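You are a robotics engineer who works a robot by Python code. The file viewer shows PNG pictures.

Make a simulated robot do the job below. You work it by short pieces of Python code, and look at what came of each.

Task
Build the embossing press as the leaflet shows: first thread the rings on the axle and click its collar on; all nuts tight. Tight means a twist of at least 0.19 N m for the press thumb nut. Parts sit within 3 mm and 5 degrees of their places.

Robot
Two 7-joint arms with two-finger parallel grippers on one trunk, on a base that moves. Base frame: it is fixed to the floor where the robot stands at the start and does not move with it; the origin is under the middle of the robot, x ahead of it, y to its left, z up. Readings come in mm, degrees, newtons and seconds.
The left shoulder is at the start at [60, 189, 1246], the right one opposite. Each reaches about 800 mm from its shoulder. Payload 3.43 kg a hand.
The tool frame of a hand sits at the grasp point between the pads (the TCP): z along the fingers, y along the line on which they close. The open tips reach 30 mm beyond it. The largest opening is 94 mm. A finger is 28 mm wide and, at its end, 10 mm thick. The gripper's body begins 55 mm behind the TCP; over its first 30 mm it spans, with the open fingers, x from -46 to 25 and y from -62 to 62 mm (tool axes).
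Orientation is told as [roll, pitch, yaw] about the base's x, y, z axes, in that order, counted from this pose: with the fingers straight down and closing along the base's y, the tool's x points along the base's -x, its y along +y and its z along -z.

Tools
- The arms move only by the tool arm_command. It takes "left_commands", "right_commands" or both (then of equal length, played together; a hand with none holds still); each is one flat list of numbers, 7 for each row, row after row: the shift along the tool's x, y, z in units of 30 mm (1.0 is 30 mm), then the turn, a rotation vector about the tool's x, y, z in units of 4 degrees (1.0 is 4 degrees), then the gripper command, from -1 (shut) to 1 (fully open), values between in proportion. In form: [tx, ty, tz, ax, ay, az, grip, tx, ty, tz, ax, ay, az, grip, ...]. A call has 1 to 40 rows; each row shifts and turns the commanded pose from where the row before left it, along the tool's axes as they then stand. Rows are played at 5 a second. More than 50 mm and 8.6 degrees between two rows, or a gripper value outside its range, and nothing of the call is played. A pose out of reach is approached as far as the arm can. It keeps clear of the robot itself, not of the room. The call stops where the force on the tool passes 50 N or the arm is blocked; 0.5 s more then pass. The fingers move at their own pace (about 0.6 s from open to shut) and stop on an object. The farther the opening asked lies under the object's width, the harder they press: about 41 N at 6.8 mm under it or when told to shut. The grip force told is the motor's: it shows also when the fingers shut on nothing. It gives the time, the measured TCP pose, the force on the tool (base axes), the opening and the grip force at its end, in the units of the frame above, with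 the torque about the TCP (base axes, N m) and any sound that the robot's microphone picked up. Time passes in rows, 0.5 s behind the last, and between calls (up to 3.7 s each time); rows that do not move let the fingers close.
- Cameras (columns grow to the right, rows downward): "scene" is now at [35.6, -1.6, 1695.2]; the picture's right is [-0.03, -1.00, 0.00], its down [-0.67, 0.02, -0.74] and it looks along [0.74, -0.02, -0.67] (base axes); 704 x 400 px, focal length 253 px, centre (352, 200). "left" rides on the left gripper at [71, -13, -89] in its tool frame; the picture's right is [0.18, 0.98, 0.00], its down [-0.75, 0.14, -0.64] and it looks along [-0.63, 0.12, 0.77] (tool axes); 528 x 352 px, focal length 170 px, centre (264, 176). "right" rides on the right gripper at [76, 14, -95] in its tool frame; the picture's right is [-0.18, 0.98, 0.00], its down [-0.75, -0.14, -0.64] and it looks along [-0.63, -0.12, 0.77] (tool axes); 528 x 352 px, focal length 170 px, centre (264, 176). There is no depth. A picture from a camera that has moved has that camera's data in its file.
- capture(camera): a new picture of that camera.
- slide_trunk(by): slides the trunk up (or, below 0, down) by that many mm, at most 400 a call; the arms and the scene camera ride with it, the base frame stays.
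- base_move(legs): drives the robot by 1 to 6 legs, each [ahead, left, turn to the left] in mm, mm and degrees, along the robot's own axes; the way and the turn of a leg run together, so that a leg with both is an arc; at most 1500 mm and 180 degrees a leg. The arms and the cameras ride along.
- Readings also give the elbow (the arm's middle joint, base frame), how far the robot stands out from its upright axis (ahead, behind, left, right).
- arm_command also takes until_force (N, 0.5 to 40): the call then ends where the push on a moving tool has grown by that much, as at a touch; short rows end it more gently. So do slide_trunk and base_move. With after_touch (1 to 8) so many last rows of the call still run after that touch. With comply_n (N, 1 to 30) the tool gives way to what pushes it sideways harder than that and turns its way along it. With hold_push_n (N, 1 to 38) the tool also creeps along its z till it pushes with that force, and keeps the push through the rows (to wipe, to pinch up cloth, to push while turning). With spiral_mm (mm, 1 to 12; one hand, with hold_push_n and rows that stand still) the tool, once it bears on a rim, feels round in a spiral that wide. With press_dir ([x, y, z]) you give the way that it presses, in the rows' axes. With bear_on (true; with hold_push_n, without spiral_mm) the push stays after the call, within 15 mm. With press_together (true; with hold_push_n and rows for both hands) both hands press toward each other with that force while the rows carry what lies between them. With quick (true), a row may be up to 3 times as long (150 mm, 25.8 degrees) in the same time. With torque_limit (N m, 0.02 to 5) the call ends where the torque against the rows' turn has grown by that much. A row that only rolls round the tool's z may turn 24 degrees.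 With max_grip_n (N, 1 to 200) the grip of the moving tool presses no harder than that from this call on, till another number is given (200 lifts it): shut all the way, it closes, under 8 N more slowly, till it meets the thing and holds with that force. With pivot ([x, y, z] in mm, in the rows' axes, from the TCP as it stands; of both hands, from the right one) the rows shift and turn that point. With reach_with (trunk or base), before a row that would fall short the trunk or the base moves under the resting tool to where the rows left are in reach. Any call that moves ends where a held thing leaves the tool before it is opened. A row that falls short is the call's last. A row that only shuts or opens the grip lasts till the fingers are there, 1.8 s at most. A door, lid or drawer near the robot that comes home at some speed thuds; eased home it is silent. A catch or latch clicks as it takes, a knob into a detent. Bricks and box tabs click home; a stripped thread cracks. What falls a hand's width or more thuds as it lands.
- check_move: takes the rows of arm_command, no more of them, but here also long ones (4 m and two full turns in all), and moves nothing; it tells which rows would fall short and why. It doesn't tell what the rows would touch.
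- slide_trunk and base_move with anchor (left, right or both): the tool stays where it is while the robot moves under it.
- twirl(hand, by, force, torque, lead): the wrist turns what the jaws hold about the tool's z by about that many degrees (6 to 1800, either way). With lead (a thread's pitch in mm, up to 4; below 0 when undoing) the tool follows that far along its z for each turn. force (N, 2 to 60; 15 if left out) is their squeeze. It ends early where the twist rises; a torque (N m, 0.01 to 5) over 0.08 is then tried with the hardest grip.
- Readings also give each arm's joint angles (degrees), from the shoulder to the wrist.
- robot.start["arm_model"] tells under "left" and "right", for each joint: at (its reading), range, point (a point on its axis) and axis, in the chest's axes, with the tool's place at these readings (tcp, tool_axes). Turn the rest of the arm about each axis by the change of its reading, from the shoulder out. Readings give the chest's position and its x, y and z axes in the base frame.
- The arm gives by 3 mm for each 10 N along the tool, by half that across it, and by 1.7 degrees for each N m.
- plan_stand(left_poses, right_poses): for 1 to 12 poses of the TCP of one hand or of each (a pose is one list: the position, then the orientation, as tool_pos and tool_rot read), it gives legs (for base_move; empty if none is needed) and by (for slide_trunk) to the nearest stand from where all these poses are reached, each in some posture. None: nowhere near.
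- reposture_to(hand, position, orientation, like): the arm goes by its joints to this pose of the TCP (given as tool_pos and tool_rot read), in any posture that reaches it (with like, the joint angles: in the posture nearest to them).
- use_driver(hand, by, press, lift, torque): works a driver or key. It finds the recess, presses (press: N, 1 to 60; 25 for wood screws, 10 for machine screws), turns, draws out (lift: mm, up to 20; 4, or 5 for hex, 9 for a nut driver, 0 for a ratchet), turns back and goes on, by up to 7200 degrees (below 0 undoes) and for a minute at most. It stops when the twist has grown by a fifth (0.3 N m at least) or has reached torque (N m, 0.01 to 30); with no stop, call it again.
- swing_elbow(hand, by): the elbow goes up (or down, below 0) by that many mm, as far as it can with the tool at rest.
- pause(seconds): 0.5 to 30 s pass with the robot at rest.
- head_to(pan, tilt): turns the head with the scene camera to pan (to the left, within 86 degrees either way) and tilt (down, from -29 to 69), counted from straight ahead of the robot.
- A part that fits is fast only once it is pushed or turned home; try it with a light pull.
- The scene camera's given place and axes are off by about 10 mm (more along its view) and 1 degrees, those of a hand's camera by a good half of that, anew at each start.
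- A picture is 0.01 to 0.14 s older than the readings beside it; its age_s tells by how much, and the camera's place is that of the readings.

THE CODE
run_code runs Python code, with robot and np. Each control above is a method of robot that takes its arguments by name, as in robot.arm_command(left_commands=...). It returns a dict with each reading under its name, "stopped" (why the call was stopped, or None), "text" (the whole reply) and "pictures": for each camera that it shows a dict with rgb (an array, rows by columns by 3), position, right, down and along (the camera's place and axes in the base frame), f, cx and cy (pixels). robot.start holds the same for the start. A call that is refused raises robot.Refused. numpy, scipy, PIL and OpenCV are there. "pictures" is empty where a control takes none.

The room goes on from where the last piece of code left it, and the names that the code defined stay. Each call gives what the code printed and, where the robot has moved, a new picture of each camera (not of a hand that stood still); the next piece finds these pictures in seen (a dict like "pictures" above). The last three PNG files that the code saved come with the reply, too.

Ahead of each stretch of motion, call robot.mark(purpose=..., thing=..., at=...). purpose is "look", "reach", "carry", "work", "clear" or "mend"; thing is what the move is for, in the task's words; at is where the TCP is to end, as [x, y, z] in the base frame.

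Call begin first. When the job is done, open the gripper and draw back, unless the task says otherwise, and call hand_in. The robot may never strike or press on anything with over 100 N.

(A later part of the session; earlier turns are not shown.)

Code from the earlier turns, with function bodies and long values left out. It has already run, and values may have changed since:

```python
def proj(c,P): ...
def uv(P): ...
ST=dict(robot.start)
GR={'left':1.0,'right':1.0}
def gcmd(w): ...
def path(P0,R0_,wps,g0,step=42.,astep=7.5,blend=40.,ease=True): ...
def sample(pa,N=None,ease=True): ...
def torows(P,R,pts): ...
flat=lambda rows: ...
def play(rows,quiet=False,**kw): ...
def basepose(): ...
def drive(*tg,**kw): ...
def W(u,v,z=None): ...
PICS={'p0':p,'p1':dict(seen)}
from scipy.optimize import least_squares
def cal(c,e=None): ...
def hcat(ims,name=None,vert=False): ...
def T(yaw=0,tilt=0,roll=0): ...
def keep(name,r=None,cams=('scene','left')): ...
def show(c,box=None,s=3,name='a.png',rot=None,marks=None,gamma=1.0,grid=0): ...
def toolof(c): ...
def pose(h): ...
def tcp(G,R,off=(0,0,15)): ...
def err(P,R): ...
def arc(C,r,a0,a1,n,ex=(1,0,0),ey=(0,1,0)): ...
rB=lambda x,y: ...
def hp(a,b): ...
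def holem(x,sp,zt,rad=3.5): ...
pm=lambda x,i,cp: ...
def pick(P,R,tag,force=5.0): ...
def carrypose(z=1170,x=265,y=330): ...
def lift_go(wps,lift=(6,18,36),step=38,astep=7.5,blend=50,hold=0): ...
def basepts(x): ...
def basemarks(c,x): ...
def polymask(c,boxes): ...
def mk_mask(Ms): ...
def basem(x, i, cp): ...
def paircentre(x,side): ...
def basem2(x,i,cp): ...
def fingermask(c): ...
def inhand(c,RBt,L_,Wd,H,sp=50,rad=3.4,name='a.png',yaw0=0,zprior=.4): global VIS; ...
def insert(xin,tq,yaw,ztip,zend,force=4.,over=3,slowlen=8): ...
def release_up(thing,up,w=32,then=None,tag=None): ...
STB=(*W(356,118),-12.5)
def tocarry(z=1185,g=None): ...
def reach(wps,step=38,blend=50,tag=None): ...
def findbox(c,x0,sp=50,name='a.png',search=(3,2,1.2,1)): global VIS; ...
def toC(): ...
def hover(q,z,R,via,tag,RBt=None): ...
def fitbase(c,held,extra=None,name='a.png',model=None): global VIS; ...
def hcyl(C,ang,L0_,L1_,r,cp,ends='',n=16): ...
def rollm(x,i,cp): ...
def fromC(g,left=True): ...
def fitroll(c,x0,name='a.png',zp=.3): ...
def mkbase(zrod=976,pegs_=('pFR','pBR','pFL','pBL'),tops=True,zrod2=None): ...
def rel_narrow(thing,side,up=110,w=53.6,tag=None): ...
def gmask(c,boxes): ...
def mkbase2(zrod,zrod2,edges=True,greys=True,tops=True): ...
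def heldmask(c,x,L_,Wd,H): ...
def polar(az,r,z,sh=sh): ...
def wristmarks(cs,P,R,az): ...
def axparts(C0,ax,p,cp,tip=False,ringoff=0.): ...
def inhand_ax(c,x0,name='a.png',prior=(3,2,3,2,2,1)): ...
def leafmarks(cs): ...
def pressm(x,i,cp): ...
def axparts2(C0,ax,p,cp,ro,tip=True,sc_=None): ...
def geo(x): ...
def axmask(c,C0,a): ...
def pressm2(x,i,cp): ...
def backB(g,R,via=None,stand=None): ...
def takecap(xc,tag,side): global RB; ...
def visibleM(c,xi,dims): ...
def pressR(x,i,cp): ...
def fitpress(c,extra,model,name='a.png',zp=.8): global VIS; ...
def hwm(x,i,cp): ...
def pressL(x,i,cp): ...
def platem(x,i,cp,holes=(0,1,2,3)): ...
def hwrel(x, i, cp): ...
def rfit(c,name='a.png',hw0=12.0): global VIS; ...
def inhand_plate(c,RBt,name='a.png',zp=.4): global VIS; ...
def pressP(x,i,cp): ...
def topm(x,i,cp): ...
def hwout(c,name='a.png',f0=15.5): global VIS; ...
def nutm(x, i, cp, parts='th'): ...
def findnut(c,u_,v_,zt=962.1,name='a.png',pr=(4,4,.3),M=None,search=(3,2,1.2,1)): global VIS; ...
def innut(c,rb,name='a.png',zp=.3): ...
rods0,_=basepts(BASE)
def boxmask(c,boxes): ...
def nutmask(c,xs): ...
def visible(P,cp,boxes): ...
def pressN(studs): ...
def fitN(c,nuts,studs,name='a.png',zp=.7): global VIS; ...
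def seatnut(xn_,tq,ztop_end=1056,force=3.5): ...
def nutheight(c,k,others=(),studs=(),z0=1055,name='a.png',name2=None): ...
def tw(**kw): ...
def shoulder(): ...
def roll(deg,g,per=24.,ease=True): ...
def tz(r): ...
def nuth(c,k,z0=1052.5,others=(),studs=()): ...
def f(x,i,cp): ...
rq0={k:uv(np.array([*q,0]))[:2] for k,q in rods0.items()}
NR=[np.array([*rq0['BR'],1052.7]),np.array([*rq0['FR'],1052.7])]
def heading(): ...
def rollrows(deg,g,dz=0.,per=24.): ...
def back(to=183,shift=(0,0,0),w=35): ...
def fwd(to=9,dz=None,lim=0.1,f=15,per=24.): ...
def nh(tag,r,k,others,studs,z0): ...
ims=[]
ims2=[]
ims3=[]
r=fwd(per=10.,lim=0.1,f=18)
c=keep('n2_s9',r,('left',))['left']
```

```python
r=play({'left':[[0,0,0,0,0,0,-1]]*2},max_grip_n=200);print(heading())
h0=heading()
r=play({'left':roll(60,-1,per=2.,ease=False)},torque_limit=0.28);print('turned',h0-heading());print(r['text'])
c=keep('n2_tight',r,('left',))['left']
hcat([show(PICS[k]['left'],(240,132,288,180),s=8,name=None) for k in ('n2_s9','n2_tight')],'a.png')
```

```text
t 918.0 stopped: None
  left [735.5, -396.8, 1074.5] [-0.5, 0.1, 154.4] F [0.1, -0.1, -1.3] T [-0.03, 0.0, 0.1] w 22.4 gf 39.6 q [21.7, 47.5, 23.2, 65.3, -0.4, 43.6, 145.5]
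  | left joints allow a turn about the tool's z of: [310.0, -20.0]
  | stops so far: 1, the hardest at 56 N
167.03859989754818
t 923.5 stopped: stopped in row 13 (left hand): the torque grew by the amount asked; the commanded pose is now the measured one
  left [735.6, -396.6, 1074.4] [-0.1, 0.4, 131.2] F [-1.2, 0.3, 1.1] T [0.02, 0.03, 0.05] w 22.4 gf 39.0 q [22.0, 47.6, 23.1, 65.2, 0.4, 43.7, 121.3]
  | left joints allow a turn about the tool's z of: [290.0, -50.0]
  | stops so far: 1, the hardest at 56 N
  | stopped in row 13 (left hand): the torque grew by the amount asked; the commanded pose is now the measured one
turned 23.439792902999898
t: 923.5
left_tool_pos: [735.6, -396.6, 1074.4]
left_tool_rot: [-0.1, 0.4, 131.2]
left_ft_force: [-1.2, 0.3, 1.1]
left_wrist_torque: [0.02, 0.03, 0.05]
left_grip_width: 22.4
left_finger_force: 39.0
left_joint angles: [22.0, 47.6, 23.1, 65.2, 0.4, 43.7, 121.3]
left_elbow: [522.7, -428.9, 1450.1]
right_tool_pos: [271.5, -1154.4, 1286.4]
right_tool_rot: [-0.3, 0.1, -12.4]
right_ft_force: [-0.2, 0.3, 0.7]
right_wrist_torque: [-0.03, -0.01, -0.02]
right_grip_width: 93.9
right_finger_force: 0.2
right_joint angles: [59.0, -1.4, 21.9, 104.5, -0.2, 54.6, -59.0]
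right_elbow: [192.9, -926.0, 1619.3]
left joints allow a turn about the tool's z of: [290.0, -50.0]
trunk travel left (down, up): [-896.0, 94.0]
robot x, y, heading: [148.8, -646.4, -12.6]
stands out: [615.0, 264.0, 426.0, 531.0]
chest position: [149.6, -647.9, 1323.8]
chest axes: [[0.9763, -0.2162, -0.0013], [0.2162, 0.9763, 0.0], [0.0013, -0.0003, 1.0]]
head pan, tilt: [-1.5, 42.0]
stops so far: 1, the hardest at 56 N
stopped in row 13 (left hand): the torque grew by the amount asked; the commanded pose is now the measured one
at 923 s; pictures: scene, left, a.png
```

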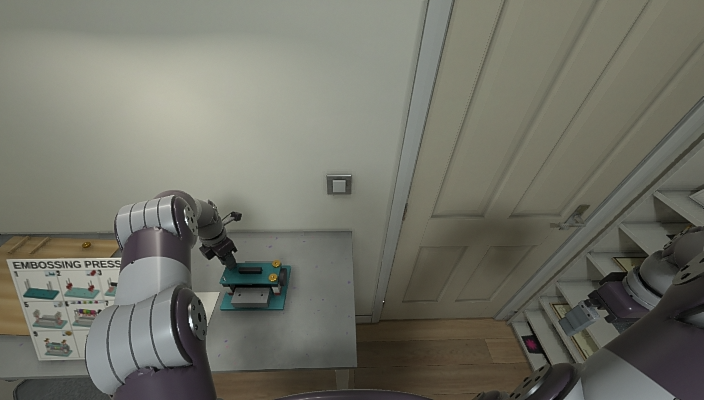

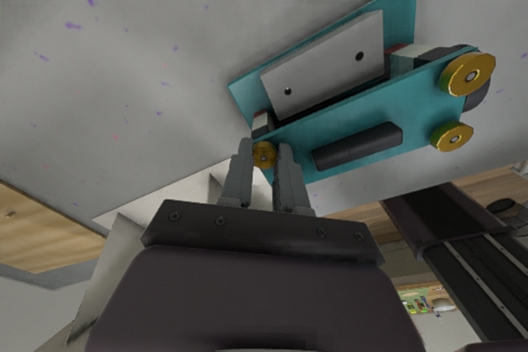

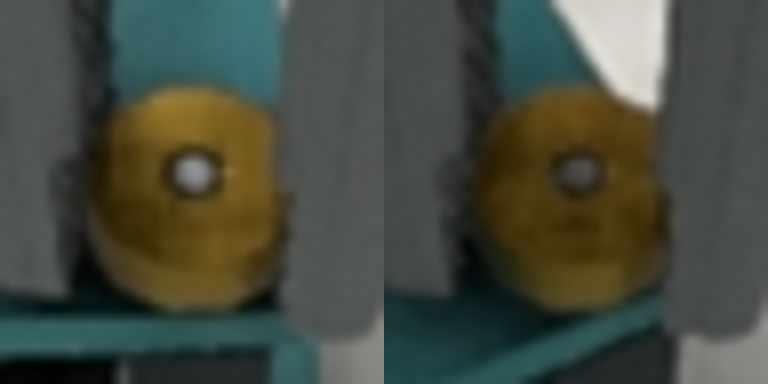

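```python
d=keep('s_n2',None,('scene',));cs=cal(d['scene'])
Pt,Rt=pose('left')
LC=W(725,-175,1202);LB=W(573,-177,942)
marks=[(proj(cs,np.array([LC,LB])),(255,0,0))]
for dz,rad in ((57,52),(108,52),(130,35),(160,35),(205,45)):
    a=np.linspace(0,6.283,40);K=Pt+np.stack([rad*np.cos(a),rad*np.sin(a),dz+0*a],-1)
    marks.append((proj(cs,K),(0,255,0)))
show(d['scene'],(150,160,300,320),s=6,name='a.png',marks=marks,gamma=0.8)
# leaflet edge in hand pictures
ims=[]
for k in ('n2_tight','n2_hover','n2_s8','now833'):
    c=PICS[k]['left'];cc=cal(c)
    L=np.array([LB+(LC-LB)*t for t in np.linspace(0,1,30)]);dd=(L-cc['position'])@cc['along'];L=L[dd>10]
    L2=np.array([LC+W(0,t,0) for t in np.linspace(0,400,40)]);dd=(L2-cc['position'])@cc['along'];L2=L2[dd>10]
    mk=[(proj(cc,q),(255,0,0)) for q in (L,L2) if len(q)>1]
    ims.append(show(c,s=1.4,name=None,marks=mk))
hcat([hcat(ims[:2]),hcat(ims[2:])],'b.png',vert=True)
```

```text
at 923 s; pictures: a.png, b.png
```

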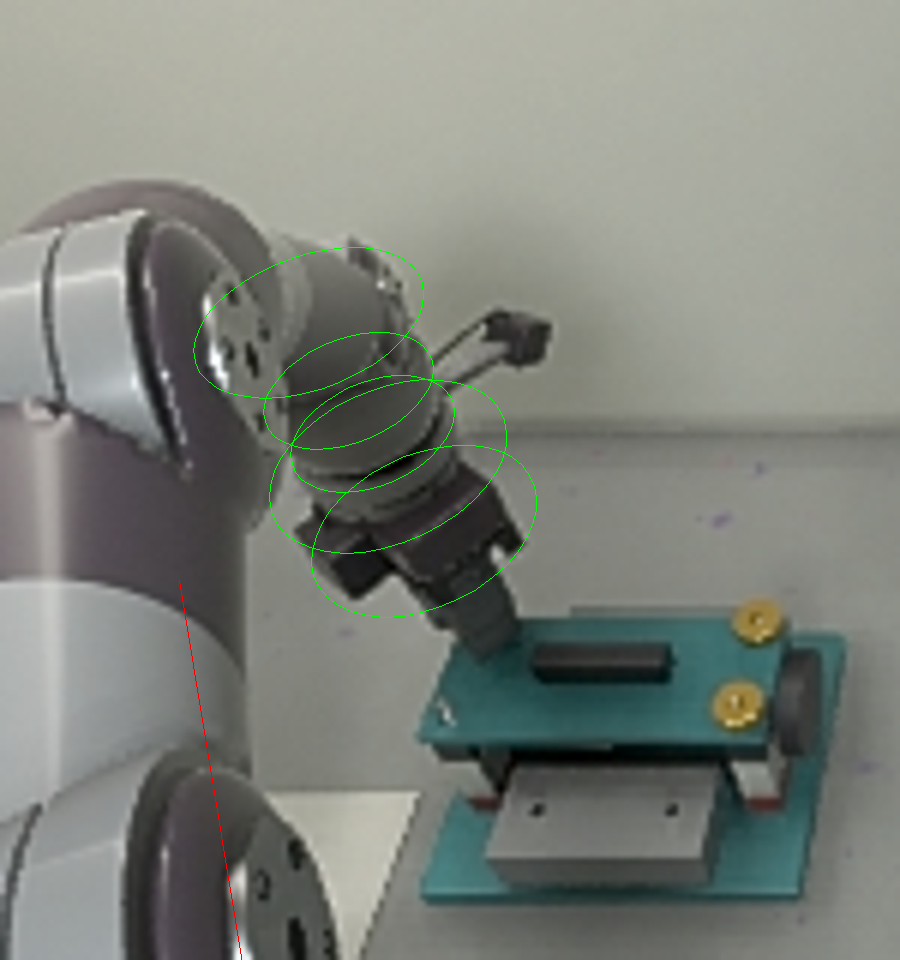

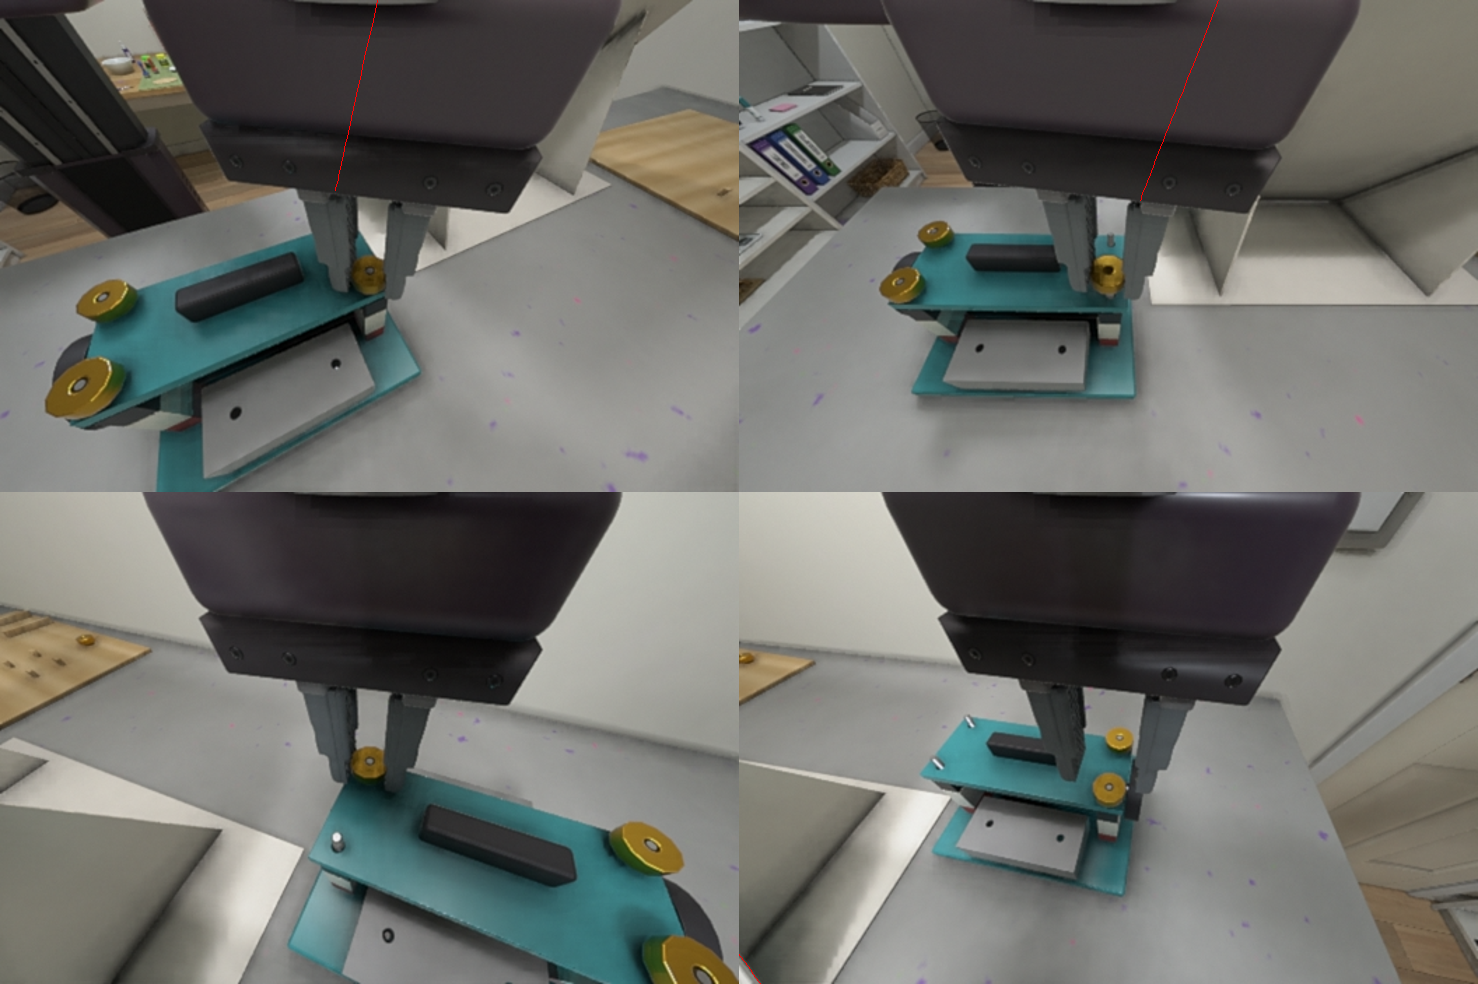

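```python
Pt,Rt=pose('left');g=gcmd(40)
robot.mark(purpose='clear',thing='press thumb nut',at=list(map(float,Pt+[0,0,40])))
R=T(10,10)
pts=[(Pt,Rt,g)]+[(Pt+[0,0,z],Rt,g) for z in (5,16,32)]
pts+=sample(path(Pt+[0,0,32],Rt,[(W(790,-290,1150),T(110),gcmd(44)),(W(700,-300,1175),T(60,4),gcmd(46)),(carrypose(1185),R,gcmd(46))],g,step=42,astep=8,blend=50))
rows=torows(Pt,Rt,pts);t_=robot.check_move(left_commands=flat(rows))['text'];print(t_,len(rows));assert t_.startswith('every')
# clearance of body axis and camera to the leaflet's edge
L=np.array([LB+(LC-LB)*t for t in np.linspace(0,1,60)]+[LC+W(0,t,0) for t in np.linspace(0,200,30)])
def clear(pts):
    out=[]
    K=np.array([[x,y,z] for x in (-24,0,24) for y in (-46,-23,0,23,46) for z in (-57,-80,-108)]+[[-46,y,z] for y in (-25,0,25) for z in (-57,-80,-108)]+[[x,y,z] for x in (65,85,106) for y in (-35,-13,10) for z in (-75,-95,-115)]+[[38*np.cos(a),38*np.sin(a),z] for a in np.arange(0,6.28,.5) for z in (-120,-140,-160,-190)]+[[x,y,z] for x in (-14,14) for y in (-33,33) for z in (30,0,-30)])
    for P,R_,_ in pts:
        Q=P+K@R_.T;out.append(round(float(np.linalg.norm(Q[:,None]-L[None],axis=2).min())))
    return out
cl=clear(pts);print(cl);assert min(cl)>20
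r=play({'left':rows});assert not r['stopped']
robot.mark(purpose='reach',thing='press thumb nut',at=list(map(float,tcp(W(960,387,962.1),R,(0,0,21)))))
r=drive(STB);print(uv(np.array([*basepose()[:2],0])))
d=keep('b_last',r,('scene','left'));cs=cal(d['scene'])
show(d['scene'],(230,230,540,400),s=4.5,name='a.png',marks=[(proj(cs,np.array([LB,LC,LC+W(0,420,0)])),(255,0,0)),(proj(cs,W(960,387,962.1)),(0,0,255))])
```

```text
every row is in reach 22
[52, 50, 49, 50, 53, 60, 69, 75, 77, 77, 77, 76, 78, 80, 83, 90, 91, 96, 103, 114, 126, 130]
t 929.2 stopped: None
  left [479.9, -380.2, 1183.8] [-0.1, -10.3, -2.5] F [0.3, -0.1, 0.1] T [0.05, 0.01, 0.02] w 45.4 gf 0.1 q [39.2, -9.7, 33.7, 130.5, 17.3, 17.4, -45.4]
  | left joints allow a turn about the tool's z of: [130.0, -220.0]
  | stops so far: 1, the hardest at 56 N
t 933.3 stopped: None
  | stops so far: 1, the hardest at 56 N
  base [373.8   35.1  -12.35] [373.6, 38.5, -12.5] chest [373.8, 35.1, 1327.7] out [301.0, 262.0, 380.0, 533.0]
[357.34 115.17   0.  ]
at 933 s; pictures: scene, right, left, a.png
```

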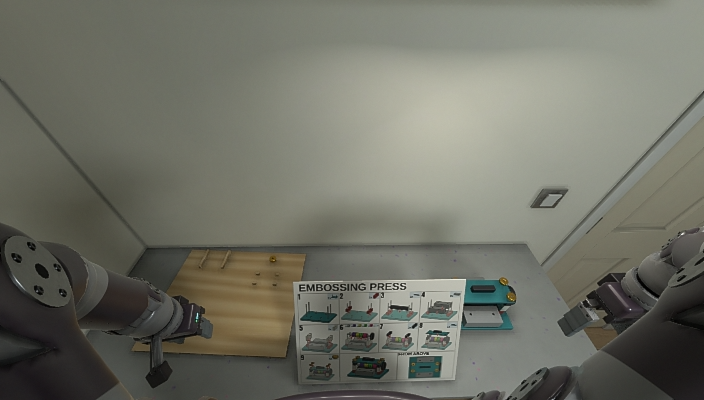

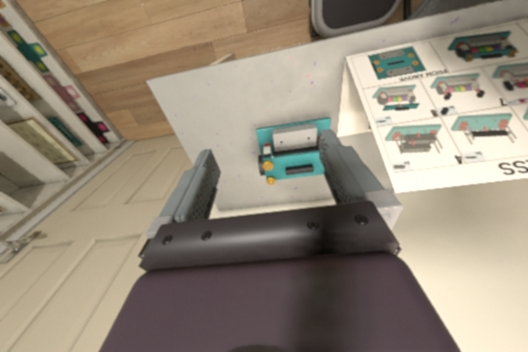

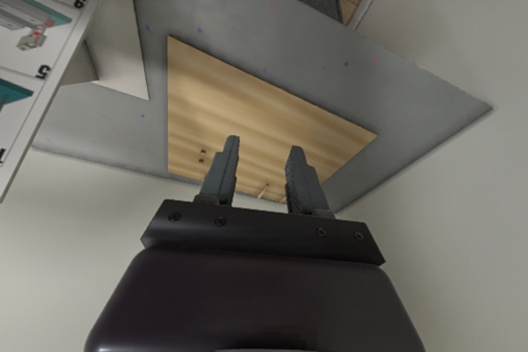

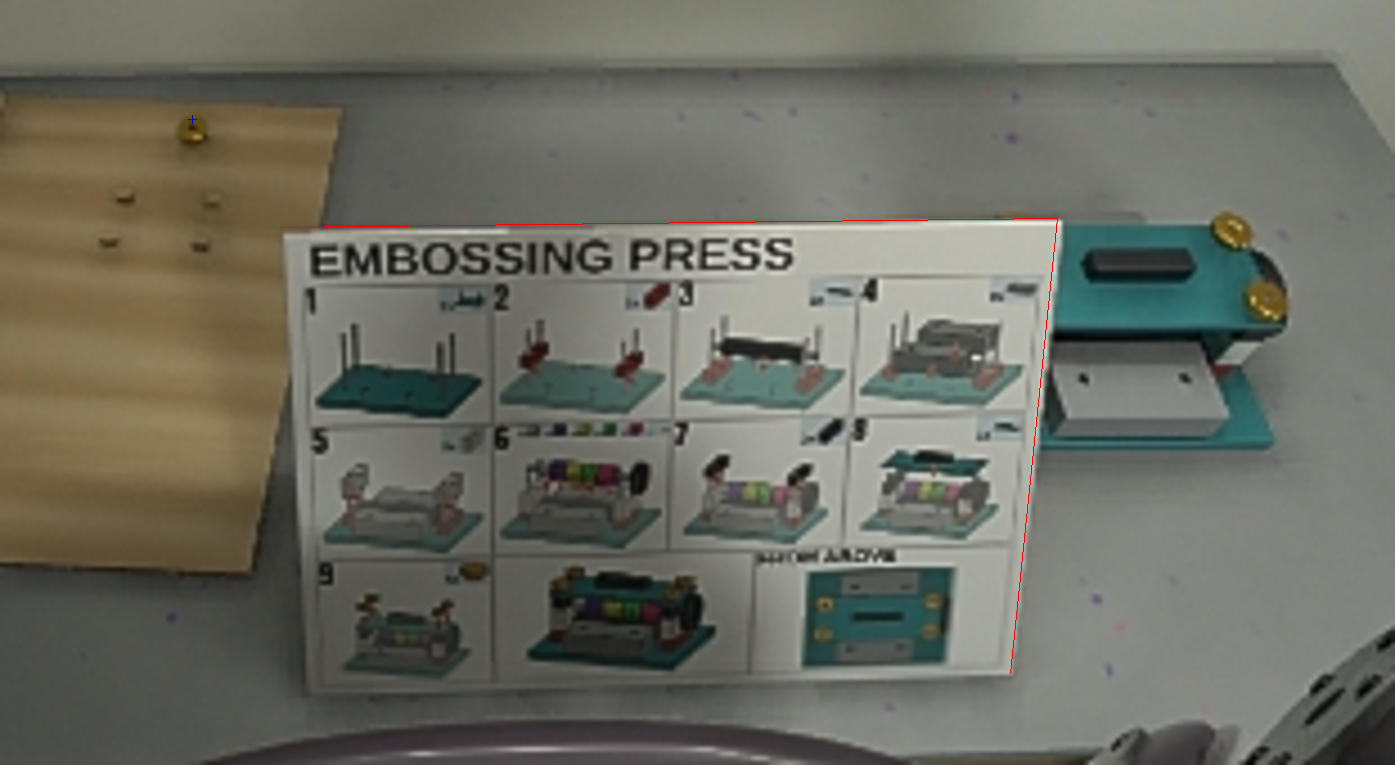

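```python
LC=W(725,-177.5,1202);L=np.array([LB+(LC-LB)*t for t in np.linspace(0,1,60)]+[LC+W(0,t,0) for t in np.linspace(0,200,30)])
R=T(10,10);P=tcp(W(955,387,962.1),R,(0,0,21))
robot.mark(purpose='reach',thing='press thumb nut',at=list(map(float,P)))
c=reach([(W(890,395,1075),R,gcmd(46)),(P+W(-6,-1,32),R,gcmd(46))],step=38,blend=40,tag='reach_nut4')
cc=cal(c);show(c,(200,100,330,200),s=8,name='b.png',marks=[(proj(cc,W(955,387,962.1)),(255,0,0))])
x=findnut(c,955,387,962.1,'a.png',pr=(6,6,.3),search=(5,3,1.2,1));print(x)
```

```text
every row is in reach 12
t 936.4 stopped: None
  left [1005.7, 170.4, 1012.7] [0.0, -10.0, -2.3] F [0.0, -0.3, 0.1] T [0.0, 0.03, 0.0] w 45.4 gf 0.1 q [8.3, 62.6, 13.6, 65.3, -0.6, 28.5, 2.2]
  | left joints allow a turn about the tool's z of: [170.0, -170.0]
  | stops so far: 1, the hardest at 56 N
  miss uvz [ 0.59 -1.   -1.51] deg [0.09 0.04 0.11] | reading-cam [-1.06 -0.1  -0.57]
fit [955.13 385.07 961.9   12.61  -1.9    2.87   8.01] sd [0.24 0.09 0.29 0.08 2.13 0.07 0.27] n [63] rms 0.2
[955.13 385.07 961.9   12.61  -1.9    2.87   8.01]
at 936 s; pictures: scene, left, b.png, a.png
```

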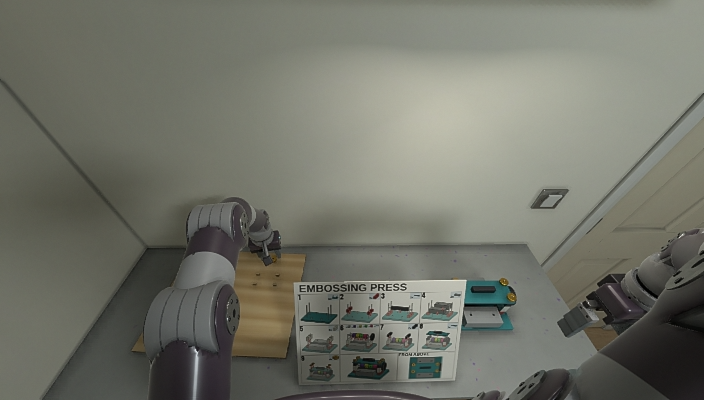

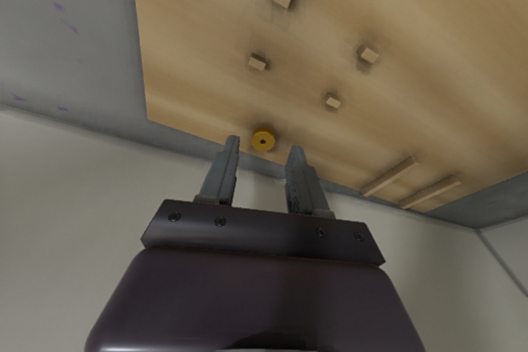

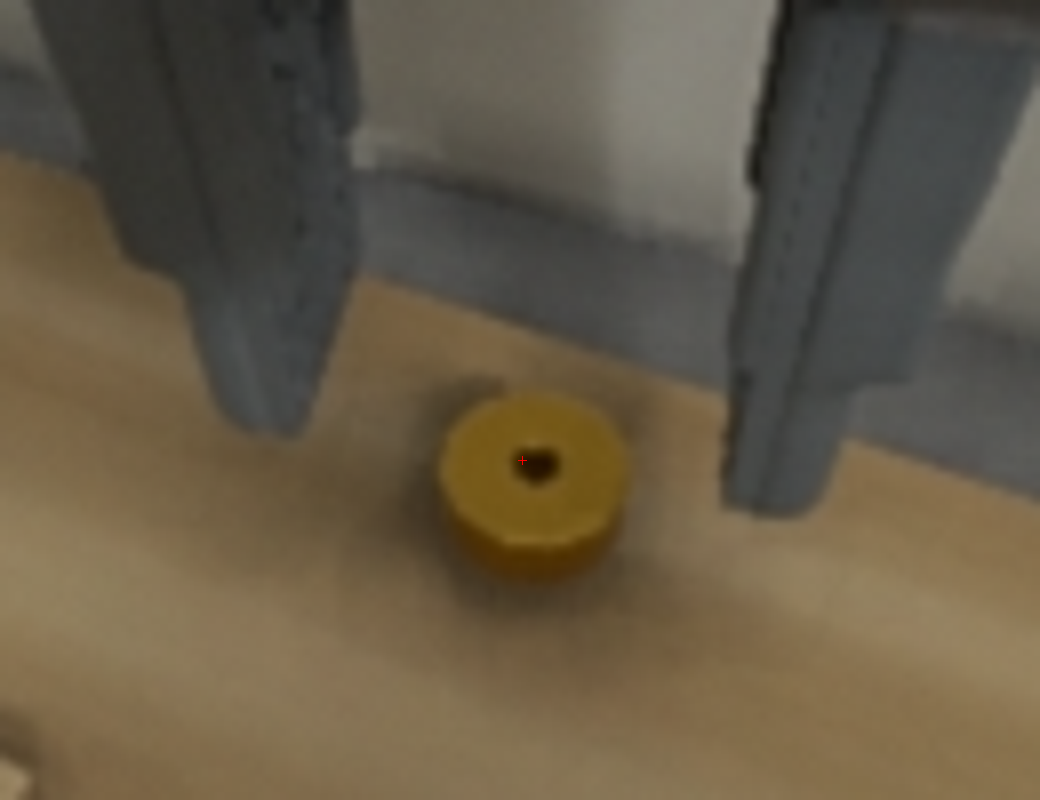

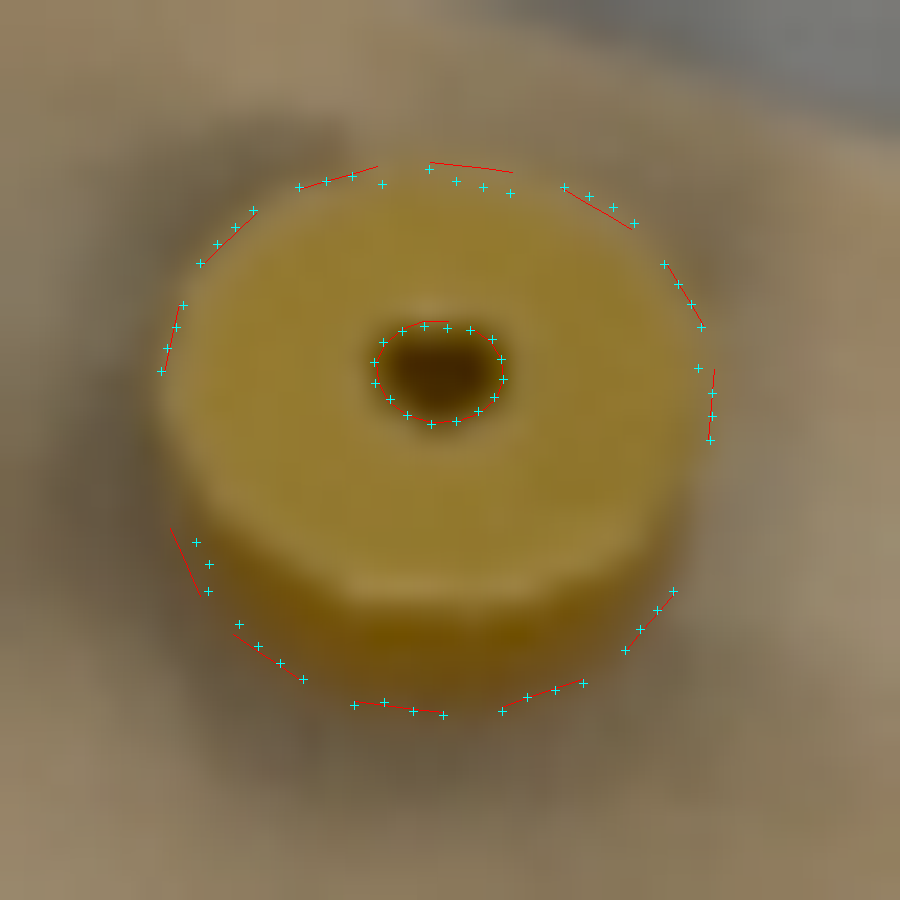

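```python
c=PICS['reach_nut4']['left'];cc=cal(c)
mk=[(proj(cc,np.array([W(u_,v_,939.8) for v_ in np.linspace(100,750,30)])),col) for u_,col in ((1008,(255,0,0)),(1028,(0,0,255)))]
show(c,(40,90,440,230),s=3.4,name='a.png',marks=mk)
R=T(8,0);P=tcp(W(955.1,385.1,962.1),R,(0,0,20.8))
rows=torows(*pose('left'),sample(path(*pose('left'),[(P,R,None)],GR['left'],step=5,astep=2),ease=False));print(len(rows),robot.check_move(left_commands=flat(rows))['text'])
```

```text
7 every row is in reach
at 936 s; pictures: scene, a.png
```

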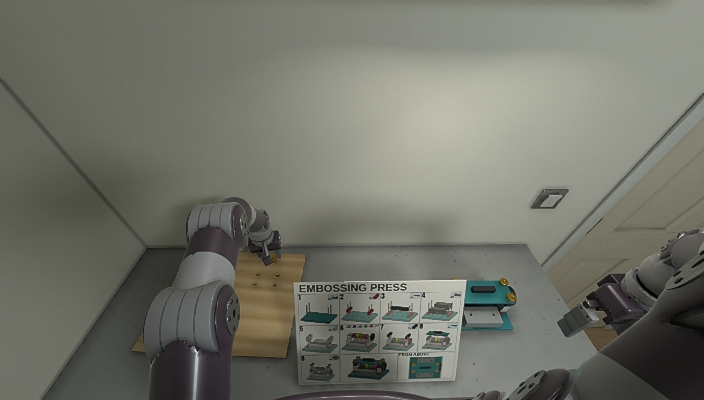

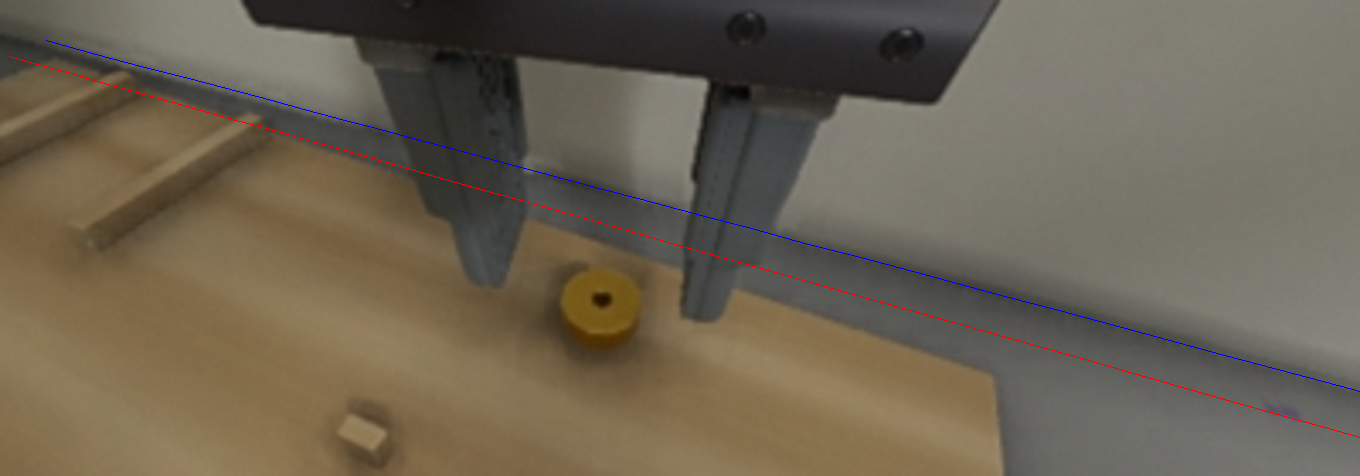

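```python
R=T(8,0);P=tcp(W(955.1,385.1,962.1),R,(0,0,21.4))
robot.mark(purpose='reach',thing='press thumb nut',at=list(map(float,P)))
c=pick(P,R,'nut4')
Pt,Rt=toolof(c);print('expected in tool',Rt.T@(W(955.1,385.1,962.0)-Pt))
x,NB=innut(c,np.array([0,0,20.8]),'a.png')
```

```text
t 938.2 stopped: None
  left [1016.3, 168.4, 984.0] [0.0, 0.1, -4.9] F [0.2, -0.4, 1.3] T [0.01, 0.02, 0.0] w 45.4 gf 0.0 q [8.3, 78.8, 4.8, 47.7, 0.0, 48.5, -0.8]
  | left joints allow a turn about the tool's z of: [170.0, -170.0]
  | stops so far: 1, the hardest at 56 N
  miss uvz [0.96 0.91 1.05] deg [ 0.09  0.11 -0.33] | reading-cam [-0.65 -1.53 -0.55]
t 939.3 stopped: None
  left [1015.9, 168.2, 984.1] [-0.4, 0.3, -4.7] F [0.0, 0.0, -0.3] T [0.01, -0.03, -0.02] w 23.4 gf 41.0 q [8.5, 79.1, 4.6, 47.4, 0.5, 49.1, -1.2]
  | left joints allow a turn about the tool's z of: [170.0, -170.0]
  | stops so far: 1, the hardest at 56 N
expected in tool [ 0.01  0.06 22.48]
fit [953.98 384.67 963.51  12.68  -1.22   3.03   7.52] sd [0.2  0.09 0.29 0.09 2.28 0.06 0.34] n [50] rms 0.17
nut top in tool [ 1.18 -0.22 20.98]
at 939 s; pictures: scene, left, a.png
```

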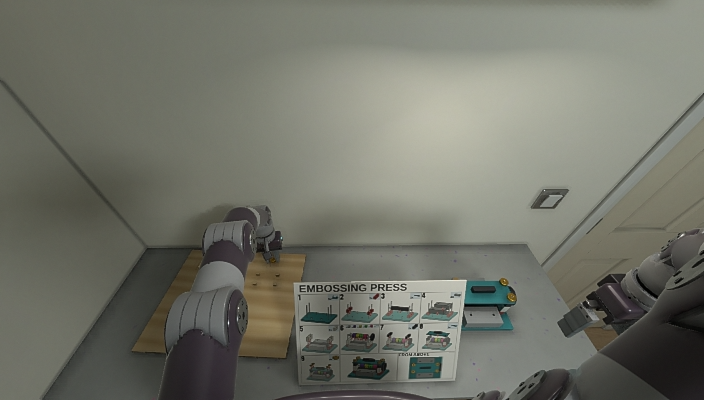

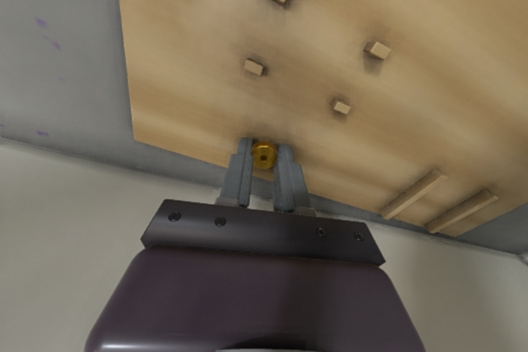

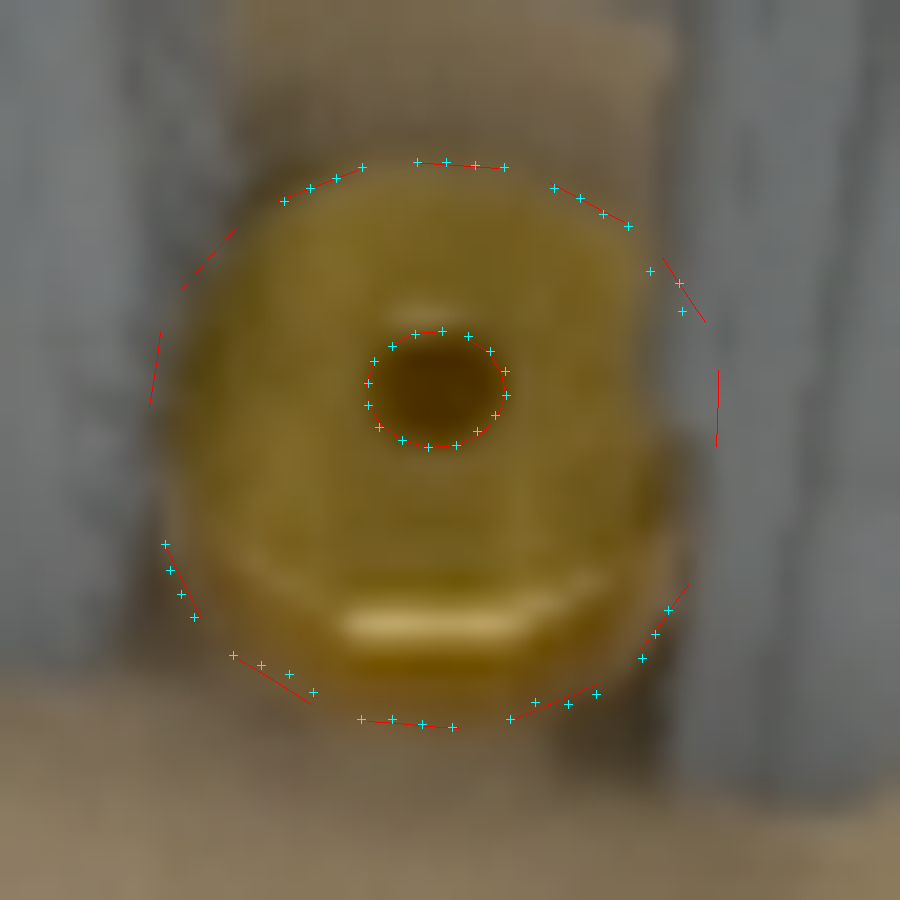

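```python
NB=np.array([0.35,-0.1,22.3]);RB=NB.copy()
robot.mark(purpose='carry',thing='press thumb nut',at=[*map(float,rods0['FL']),1078.])
r=lift_go([(W(880,405,1075),T(20)),(carrypose(1185),T(105))]);assert not r['stopped']
toC()
R=T(165);P=tcp([*rods0['FL'],1073],R,RB);Pt,Rt=pose('left');g=-1
pts=sample(path(Pt,Rt,[(W(735,-300,1150),T(158)),(P+W(0,-22,14),R)],g,step=36,astep=7,blend=40))
pts+=[(P+W(0,a,b),R,g) for a,b in ((-12,8),(-5,3),(-1,1),(0,0),(0,0))]
cl=clear(pts);print(cl);assert min(cl)>=10
rows=torows(Pt,Rt,pts);t_=robot.check_move(left_commands=flat(rows))['text'];print(t_,len(rows));assert t_.startswith('every')
r=play({'left':rows});err(P,R);c=keep('n4_hover',r)['left']
xn,NB=innut(c,RB,'a.png')
NR3=NR+[np.array([*rq0['BL'],1052.7])]
xb,rq=fitN(c,[xn]+NR3,(),name='b.png');print(rq,xn[:3])
```

```text
every row is in reach 19
t 943.6 stopped: None
  left [705.1, 301.3, 1183.3] [-0.1, 0.1, 92.5] F [0.6, -0.4, -1.5] T [0.02, 0.02, -0.01] w 23.4 gf 40.9 q [34.5, 0.2, 25.2, 128.7, 0.4, 25.8, 70.0]
  | left joints allow a turn about the tool's z of: [240.0, -100.0]
  | stops so far: 1, the hardest at 56 N
  miss uvz [-1.5  -1.75 -2.37] deg [-0.04  0.02  0.09] | reading-cam [2.2  1.41 0.67]
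t 947.7 stopped: None
  | stops so far: 1, the hardest at 56 N
  base [ 146.1  -656.1   -12.52] [143.9, -655.5, -12.6] chest [146.1, -656.1, 1328.5] out [323.0, 263.0, 384.0, 531.0]
[ 284.64 -608.93    0.  ]
[121, 106, 95, 86, 82, 76, 71, 67, 55, 33, 30, 22, 18, 15, 14, 14]
every row is in reach 16
t 951.9 stopped: None
  left [685.1, -384.8, 1095.0] [-0.2, 0.2, 152.7] F [0.0, -0.6, -0.1] T [-0.03, -0.03, 0.04] w 23.4 gf 40.6 q [25.5, 41.7, 18.1, 83.3, 0.1, 36.6, 139.6]
  | left joints allow a turn about the tool's z of: [310.0, -30.0]
  | stops so far: 1, the hardest at 56 N
  miss uvz [-0.69 -2.31  1.34] deg [ 0.03 -0.2   0.07] | reading-cam [-0.5   1.62 -1.64]
fit [ 753.21 -228.92 1074.25   12.57    7.78    3.13    8.16] sd [0.21 0.07 0.29 0.1  2.22 0.06 0.36] n [47] rms 0.19
nut top in tool [ 0.17  0.03 22.39]
fit [ 778.59 -302.97   -0.64  958.93    0.62   -0.17] sd [0.03 0.07 0.03 0.11 0.05 0.09] n [199] rms 0.3
{'FR': array([ 752.76, -377.69]), 'BR': array([ 802.76, -378.25]), 'FL': array([ 754.42, -227.7 ]), 'BL': array([ 804.42, -228.26])} [ 753.21 -228.92 1074.25]
at 952 s; pictures: scene, right, left, a.png, b.png
```

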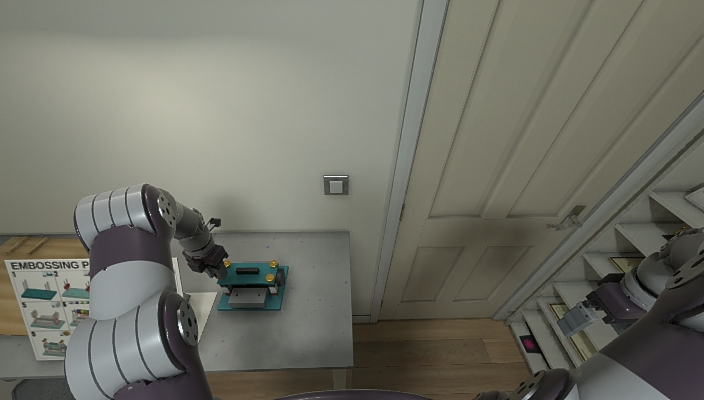

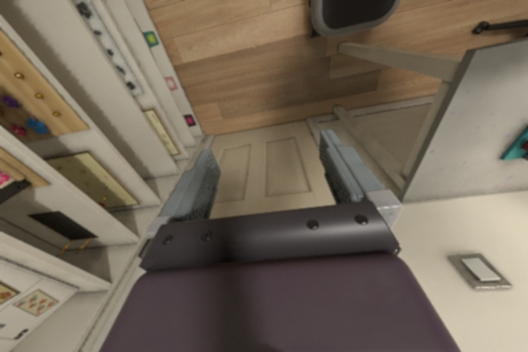

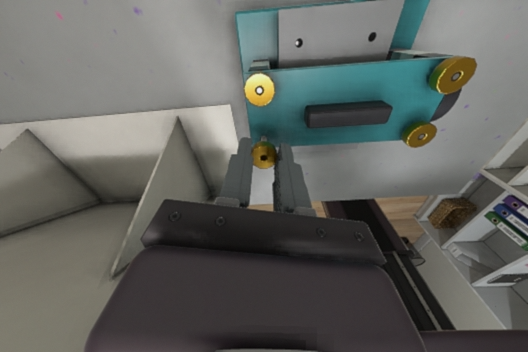

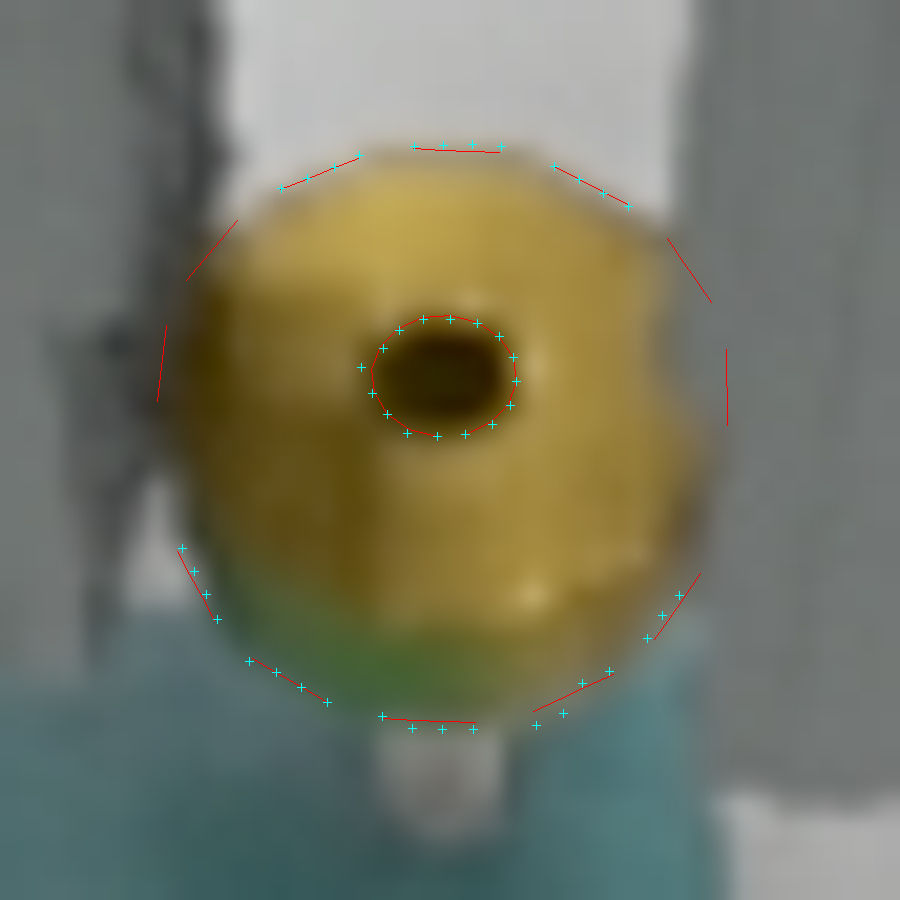

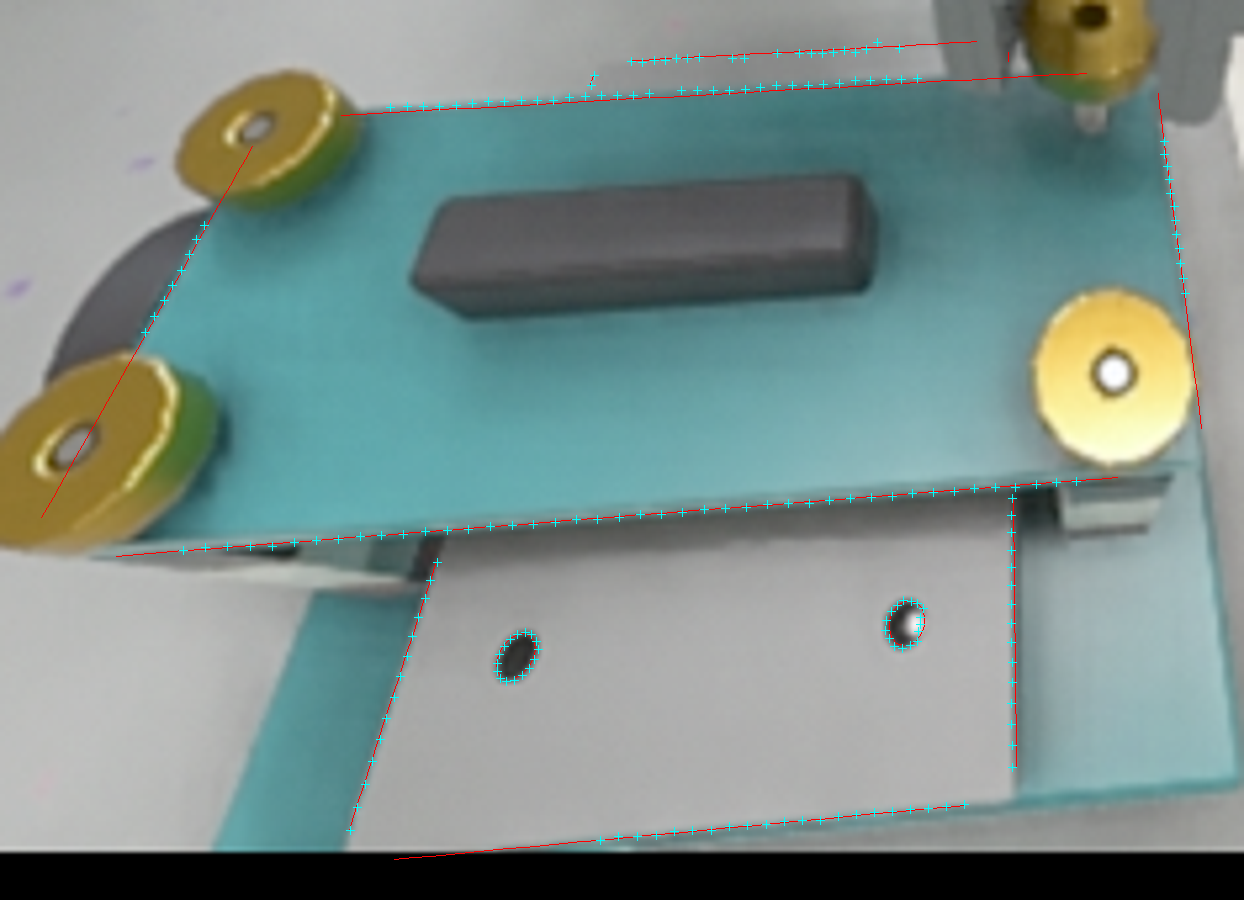

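```python
c=PICS['n4_hover']['left'];cc=cal(c)
def ray(cc,px):
    d=cc['along']+cc['right']*(px[0]-cc['cx'])/cc['f']+cc['down']*(px[1]-cc['cy'])/cc['f'];return d
def bore(c,P0,rad=7):
    # centre of the grey/dark bore inside the yellow nut, by colour
    cc=cal(c);p=proj(cc,P0);a=c['rgb'].astype(float)
    for it in range(4):
        yy,xx=np.mgrid[0:a.shape[0],0:a.shape[1]];m=((xx+.5-p[0])**2+(yy+.5-p[1])**2)<rad**2
        ye=(a[...,0]+a[...,1])/2-a[...,2];ref=np.percentile(ye[m],80);w=np.clip(1-ye/ref,0,1)*m;w[w<.3]=0
        p=np.array([(w*(xx+.5)).sum(),(w*(yy+.5)).sum()])/w.sum()
    return p
obs={k:bore(c,W(*rq[k],1054.5),rad) for k,rad in (('BL',8),('BR',7.5),('FR',5.5))};print(obs)
def res(x):
    rods,_=basepts([x[0],x[1],x[2],0])
    return np.concatenate([proj(cc,np.array([*rods[k],x[3]]))-p for k,p in obs.items()])
s=least_squares(res,[778.6,-302,-.4,1053]);print(s.x,res(s.x))
rods,_=basepts([*s.x[:3],0]);rqn={k:uv(np.array([*q,0]))[:2] for k,q in rods.items()};print(rqn,xn[:3])
mk=[(p,(255,0,0)) for p in obs.values()]+[(proj(cc,arc(np.array([*rods['FL'],s.x[3]-14]),3,0,6.28,20)[0]),(255,0,0))]
hcat([show(c,(235,65,295,175),s=8,name=None,marks=mk),show(c,(395,50,485,160),s=8,name=None,marks=mk)],'a.png')
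```

```text
{'BL': array([259.46,  90.3 ]), 'BR': array([455.45,  76.64]), 'FR': array([421.11, 136.71])}
[ 778.19 -304.     -0.83 1053.03] [-0.02  0.    0.02  0.06 -0.01 -0.08]
{'FR': array([ 752.11, -378.63]), 'BR': array([ 802.1 , -379.35]), 'FL': array([ 754.27, -228.65]), 'BL': array([ 804.26, -229.37])} [ 753.21 -228.92 1074.25]
at 952 s; pictures: a.png
```

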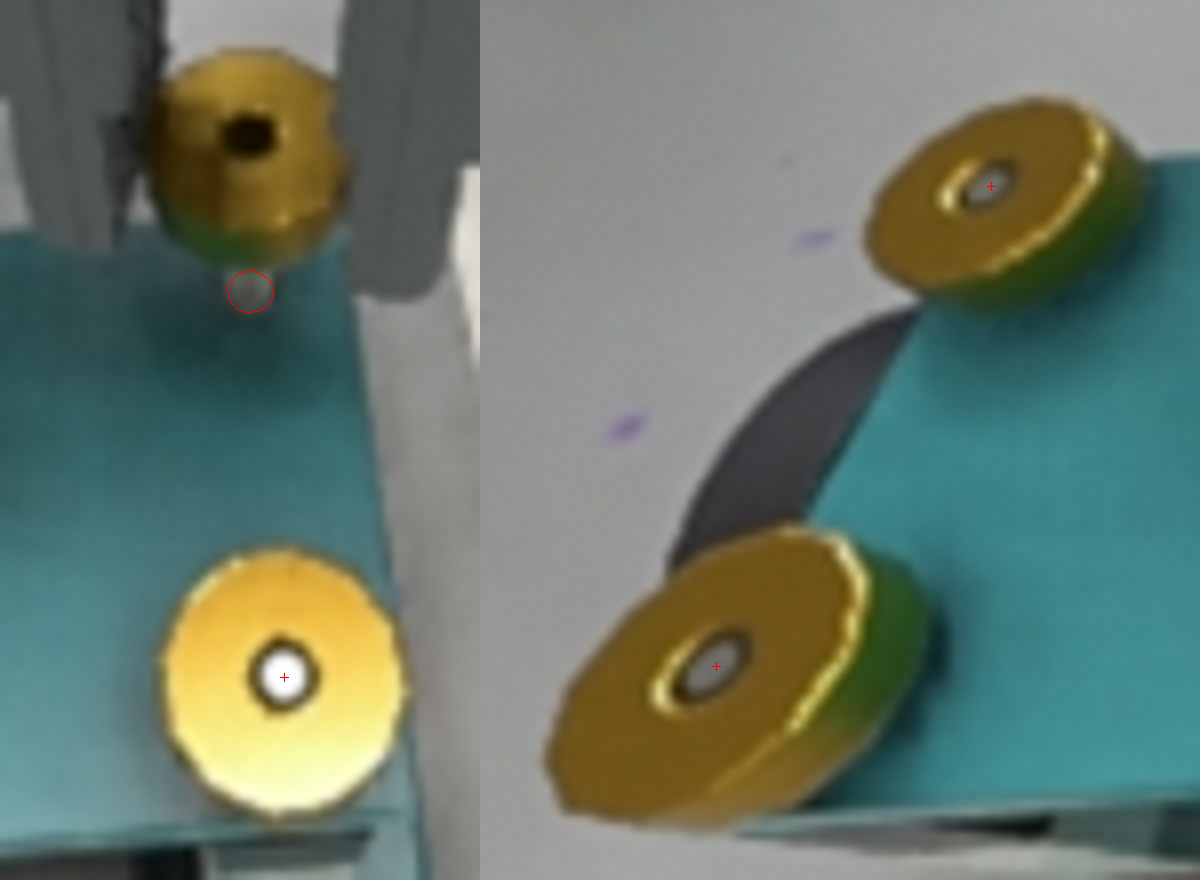

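```python
robot.mark(purpose='carry',thing='press thumb nut',at=list(map(float,W(754.3,-228.8,1078.5))))
r=seatnut(xn,np.array([754.3,-228.8]),ztop_end=1055,force=4.5)
def three(c,z0=1053):
    cc=cal(c);Pt,Rt=toolof(c);ob={}
    for k,rad in (('BL',8),('BR',8),('FR',6)):
        p=proj(cc,W(*rqn[k],z0))
        if 12<p[0]<516 and 12<p[1]<340: ob[k]=bore(c,W(*rqn[k],z0),rad)
    def res(x):
        rods,_=basepts([x[0],x[1],x[2],0])
        return np.concatenate([proj(cc,np.array([*rods[k],x[3]]))-p for k,p in ob.items()])
    s=least_squares(res,[778.6,-302,-.4,1053]);rods,_=basepts([*s.x[:3],0]);Q=np.array([*rods['FL'],s.x[3]])
    print('fit',s.x,np.round(res(s.x),2),'FL stud tip',uv(Q),'in tool',Rt.T@(Q-Pt));return Q,Rt.T@(Q-Pt)
c=keep('n4_touch',r,('left',))['left'];xn2,NB2=innut(c,NB,'a.png');Q,qt=three(c);print('nut top over the others',qt[2]-NB2[2])
```

```text
t 955.0 stopped: stopped in row 12 (left hand): the force on the tool changed by as much as was asked; the commanded pose now lies on the row's line, as far along as the tool got
  left [687.3, -384.6, 1079.2] [-0.2, 0.1, 152.7] F [-0.3, 0.1, -0.8] T [0.02, 0.04, 0.01] w 23.4 gf 41.0 q [25.5, 44.0, 18.6, 82.0, 0.0, 35.0, 139.7]
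  | left joints allow a turn about the tool's z of: [310.0, -30.0]
  | stops so far: 1, the hardest at 56 N
  | stopped in row 12 (left hand): the force on the tool changed by as much as was asked; the commanded pose now lies on the row's line, as far along as the tool got
nut top [ 754.6  -227.57 1056.31] by reading 1056.807145303337
fit [ 754.63 -227.55 1056.42   12.8     7.17    3.25    9.  ] sd [0.21 0.07 0.29 0.1  2.1  0.07 0.36] n [45] rms 0.16
nut top in tool [ 0.2  -0.   22.29]
fit [ 778.84 -302.83   -0.71 1052.57] [-0.01 -0.02 -0.05  0.01  0.07  0.01] FL stud tip [ 754.76 -227.52 1052.57] in tool [ 0.31 -0.06 26.13]
nut top over the others 3.8462362939887846
at 955 s; pictures: scene, left, a.png
```

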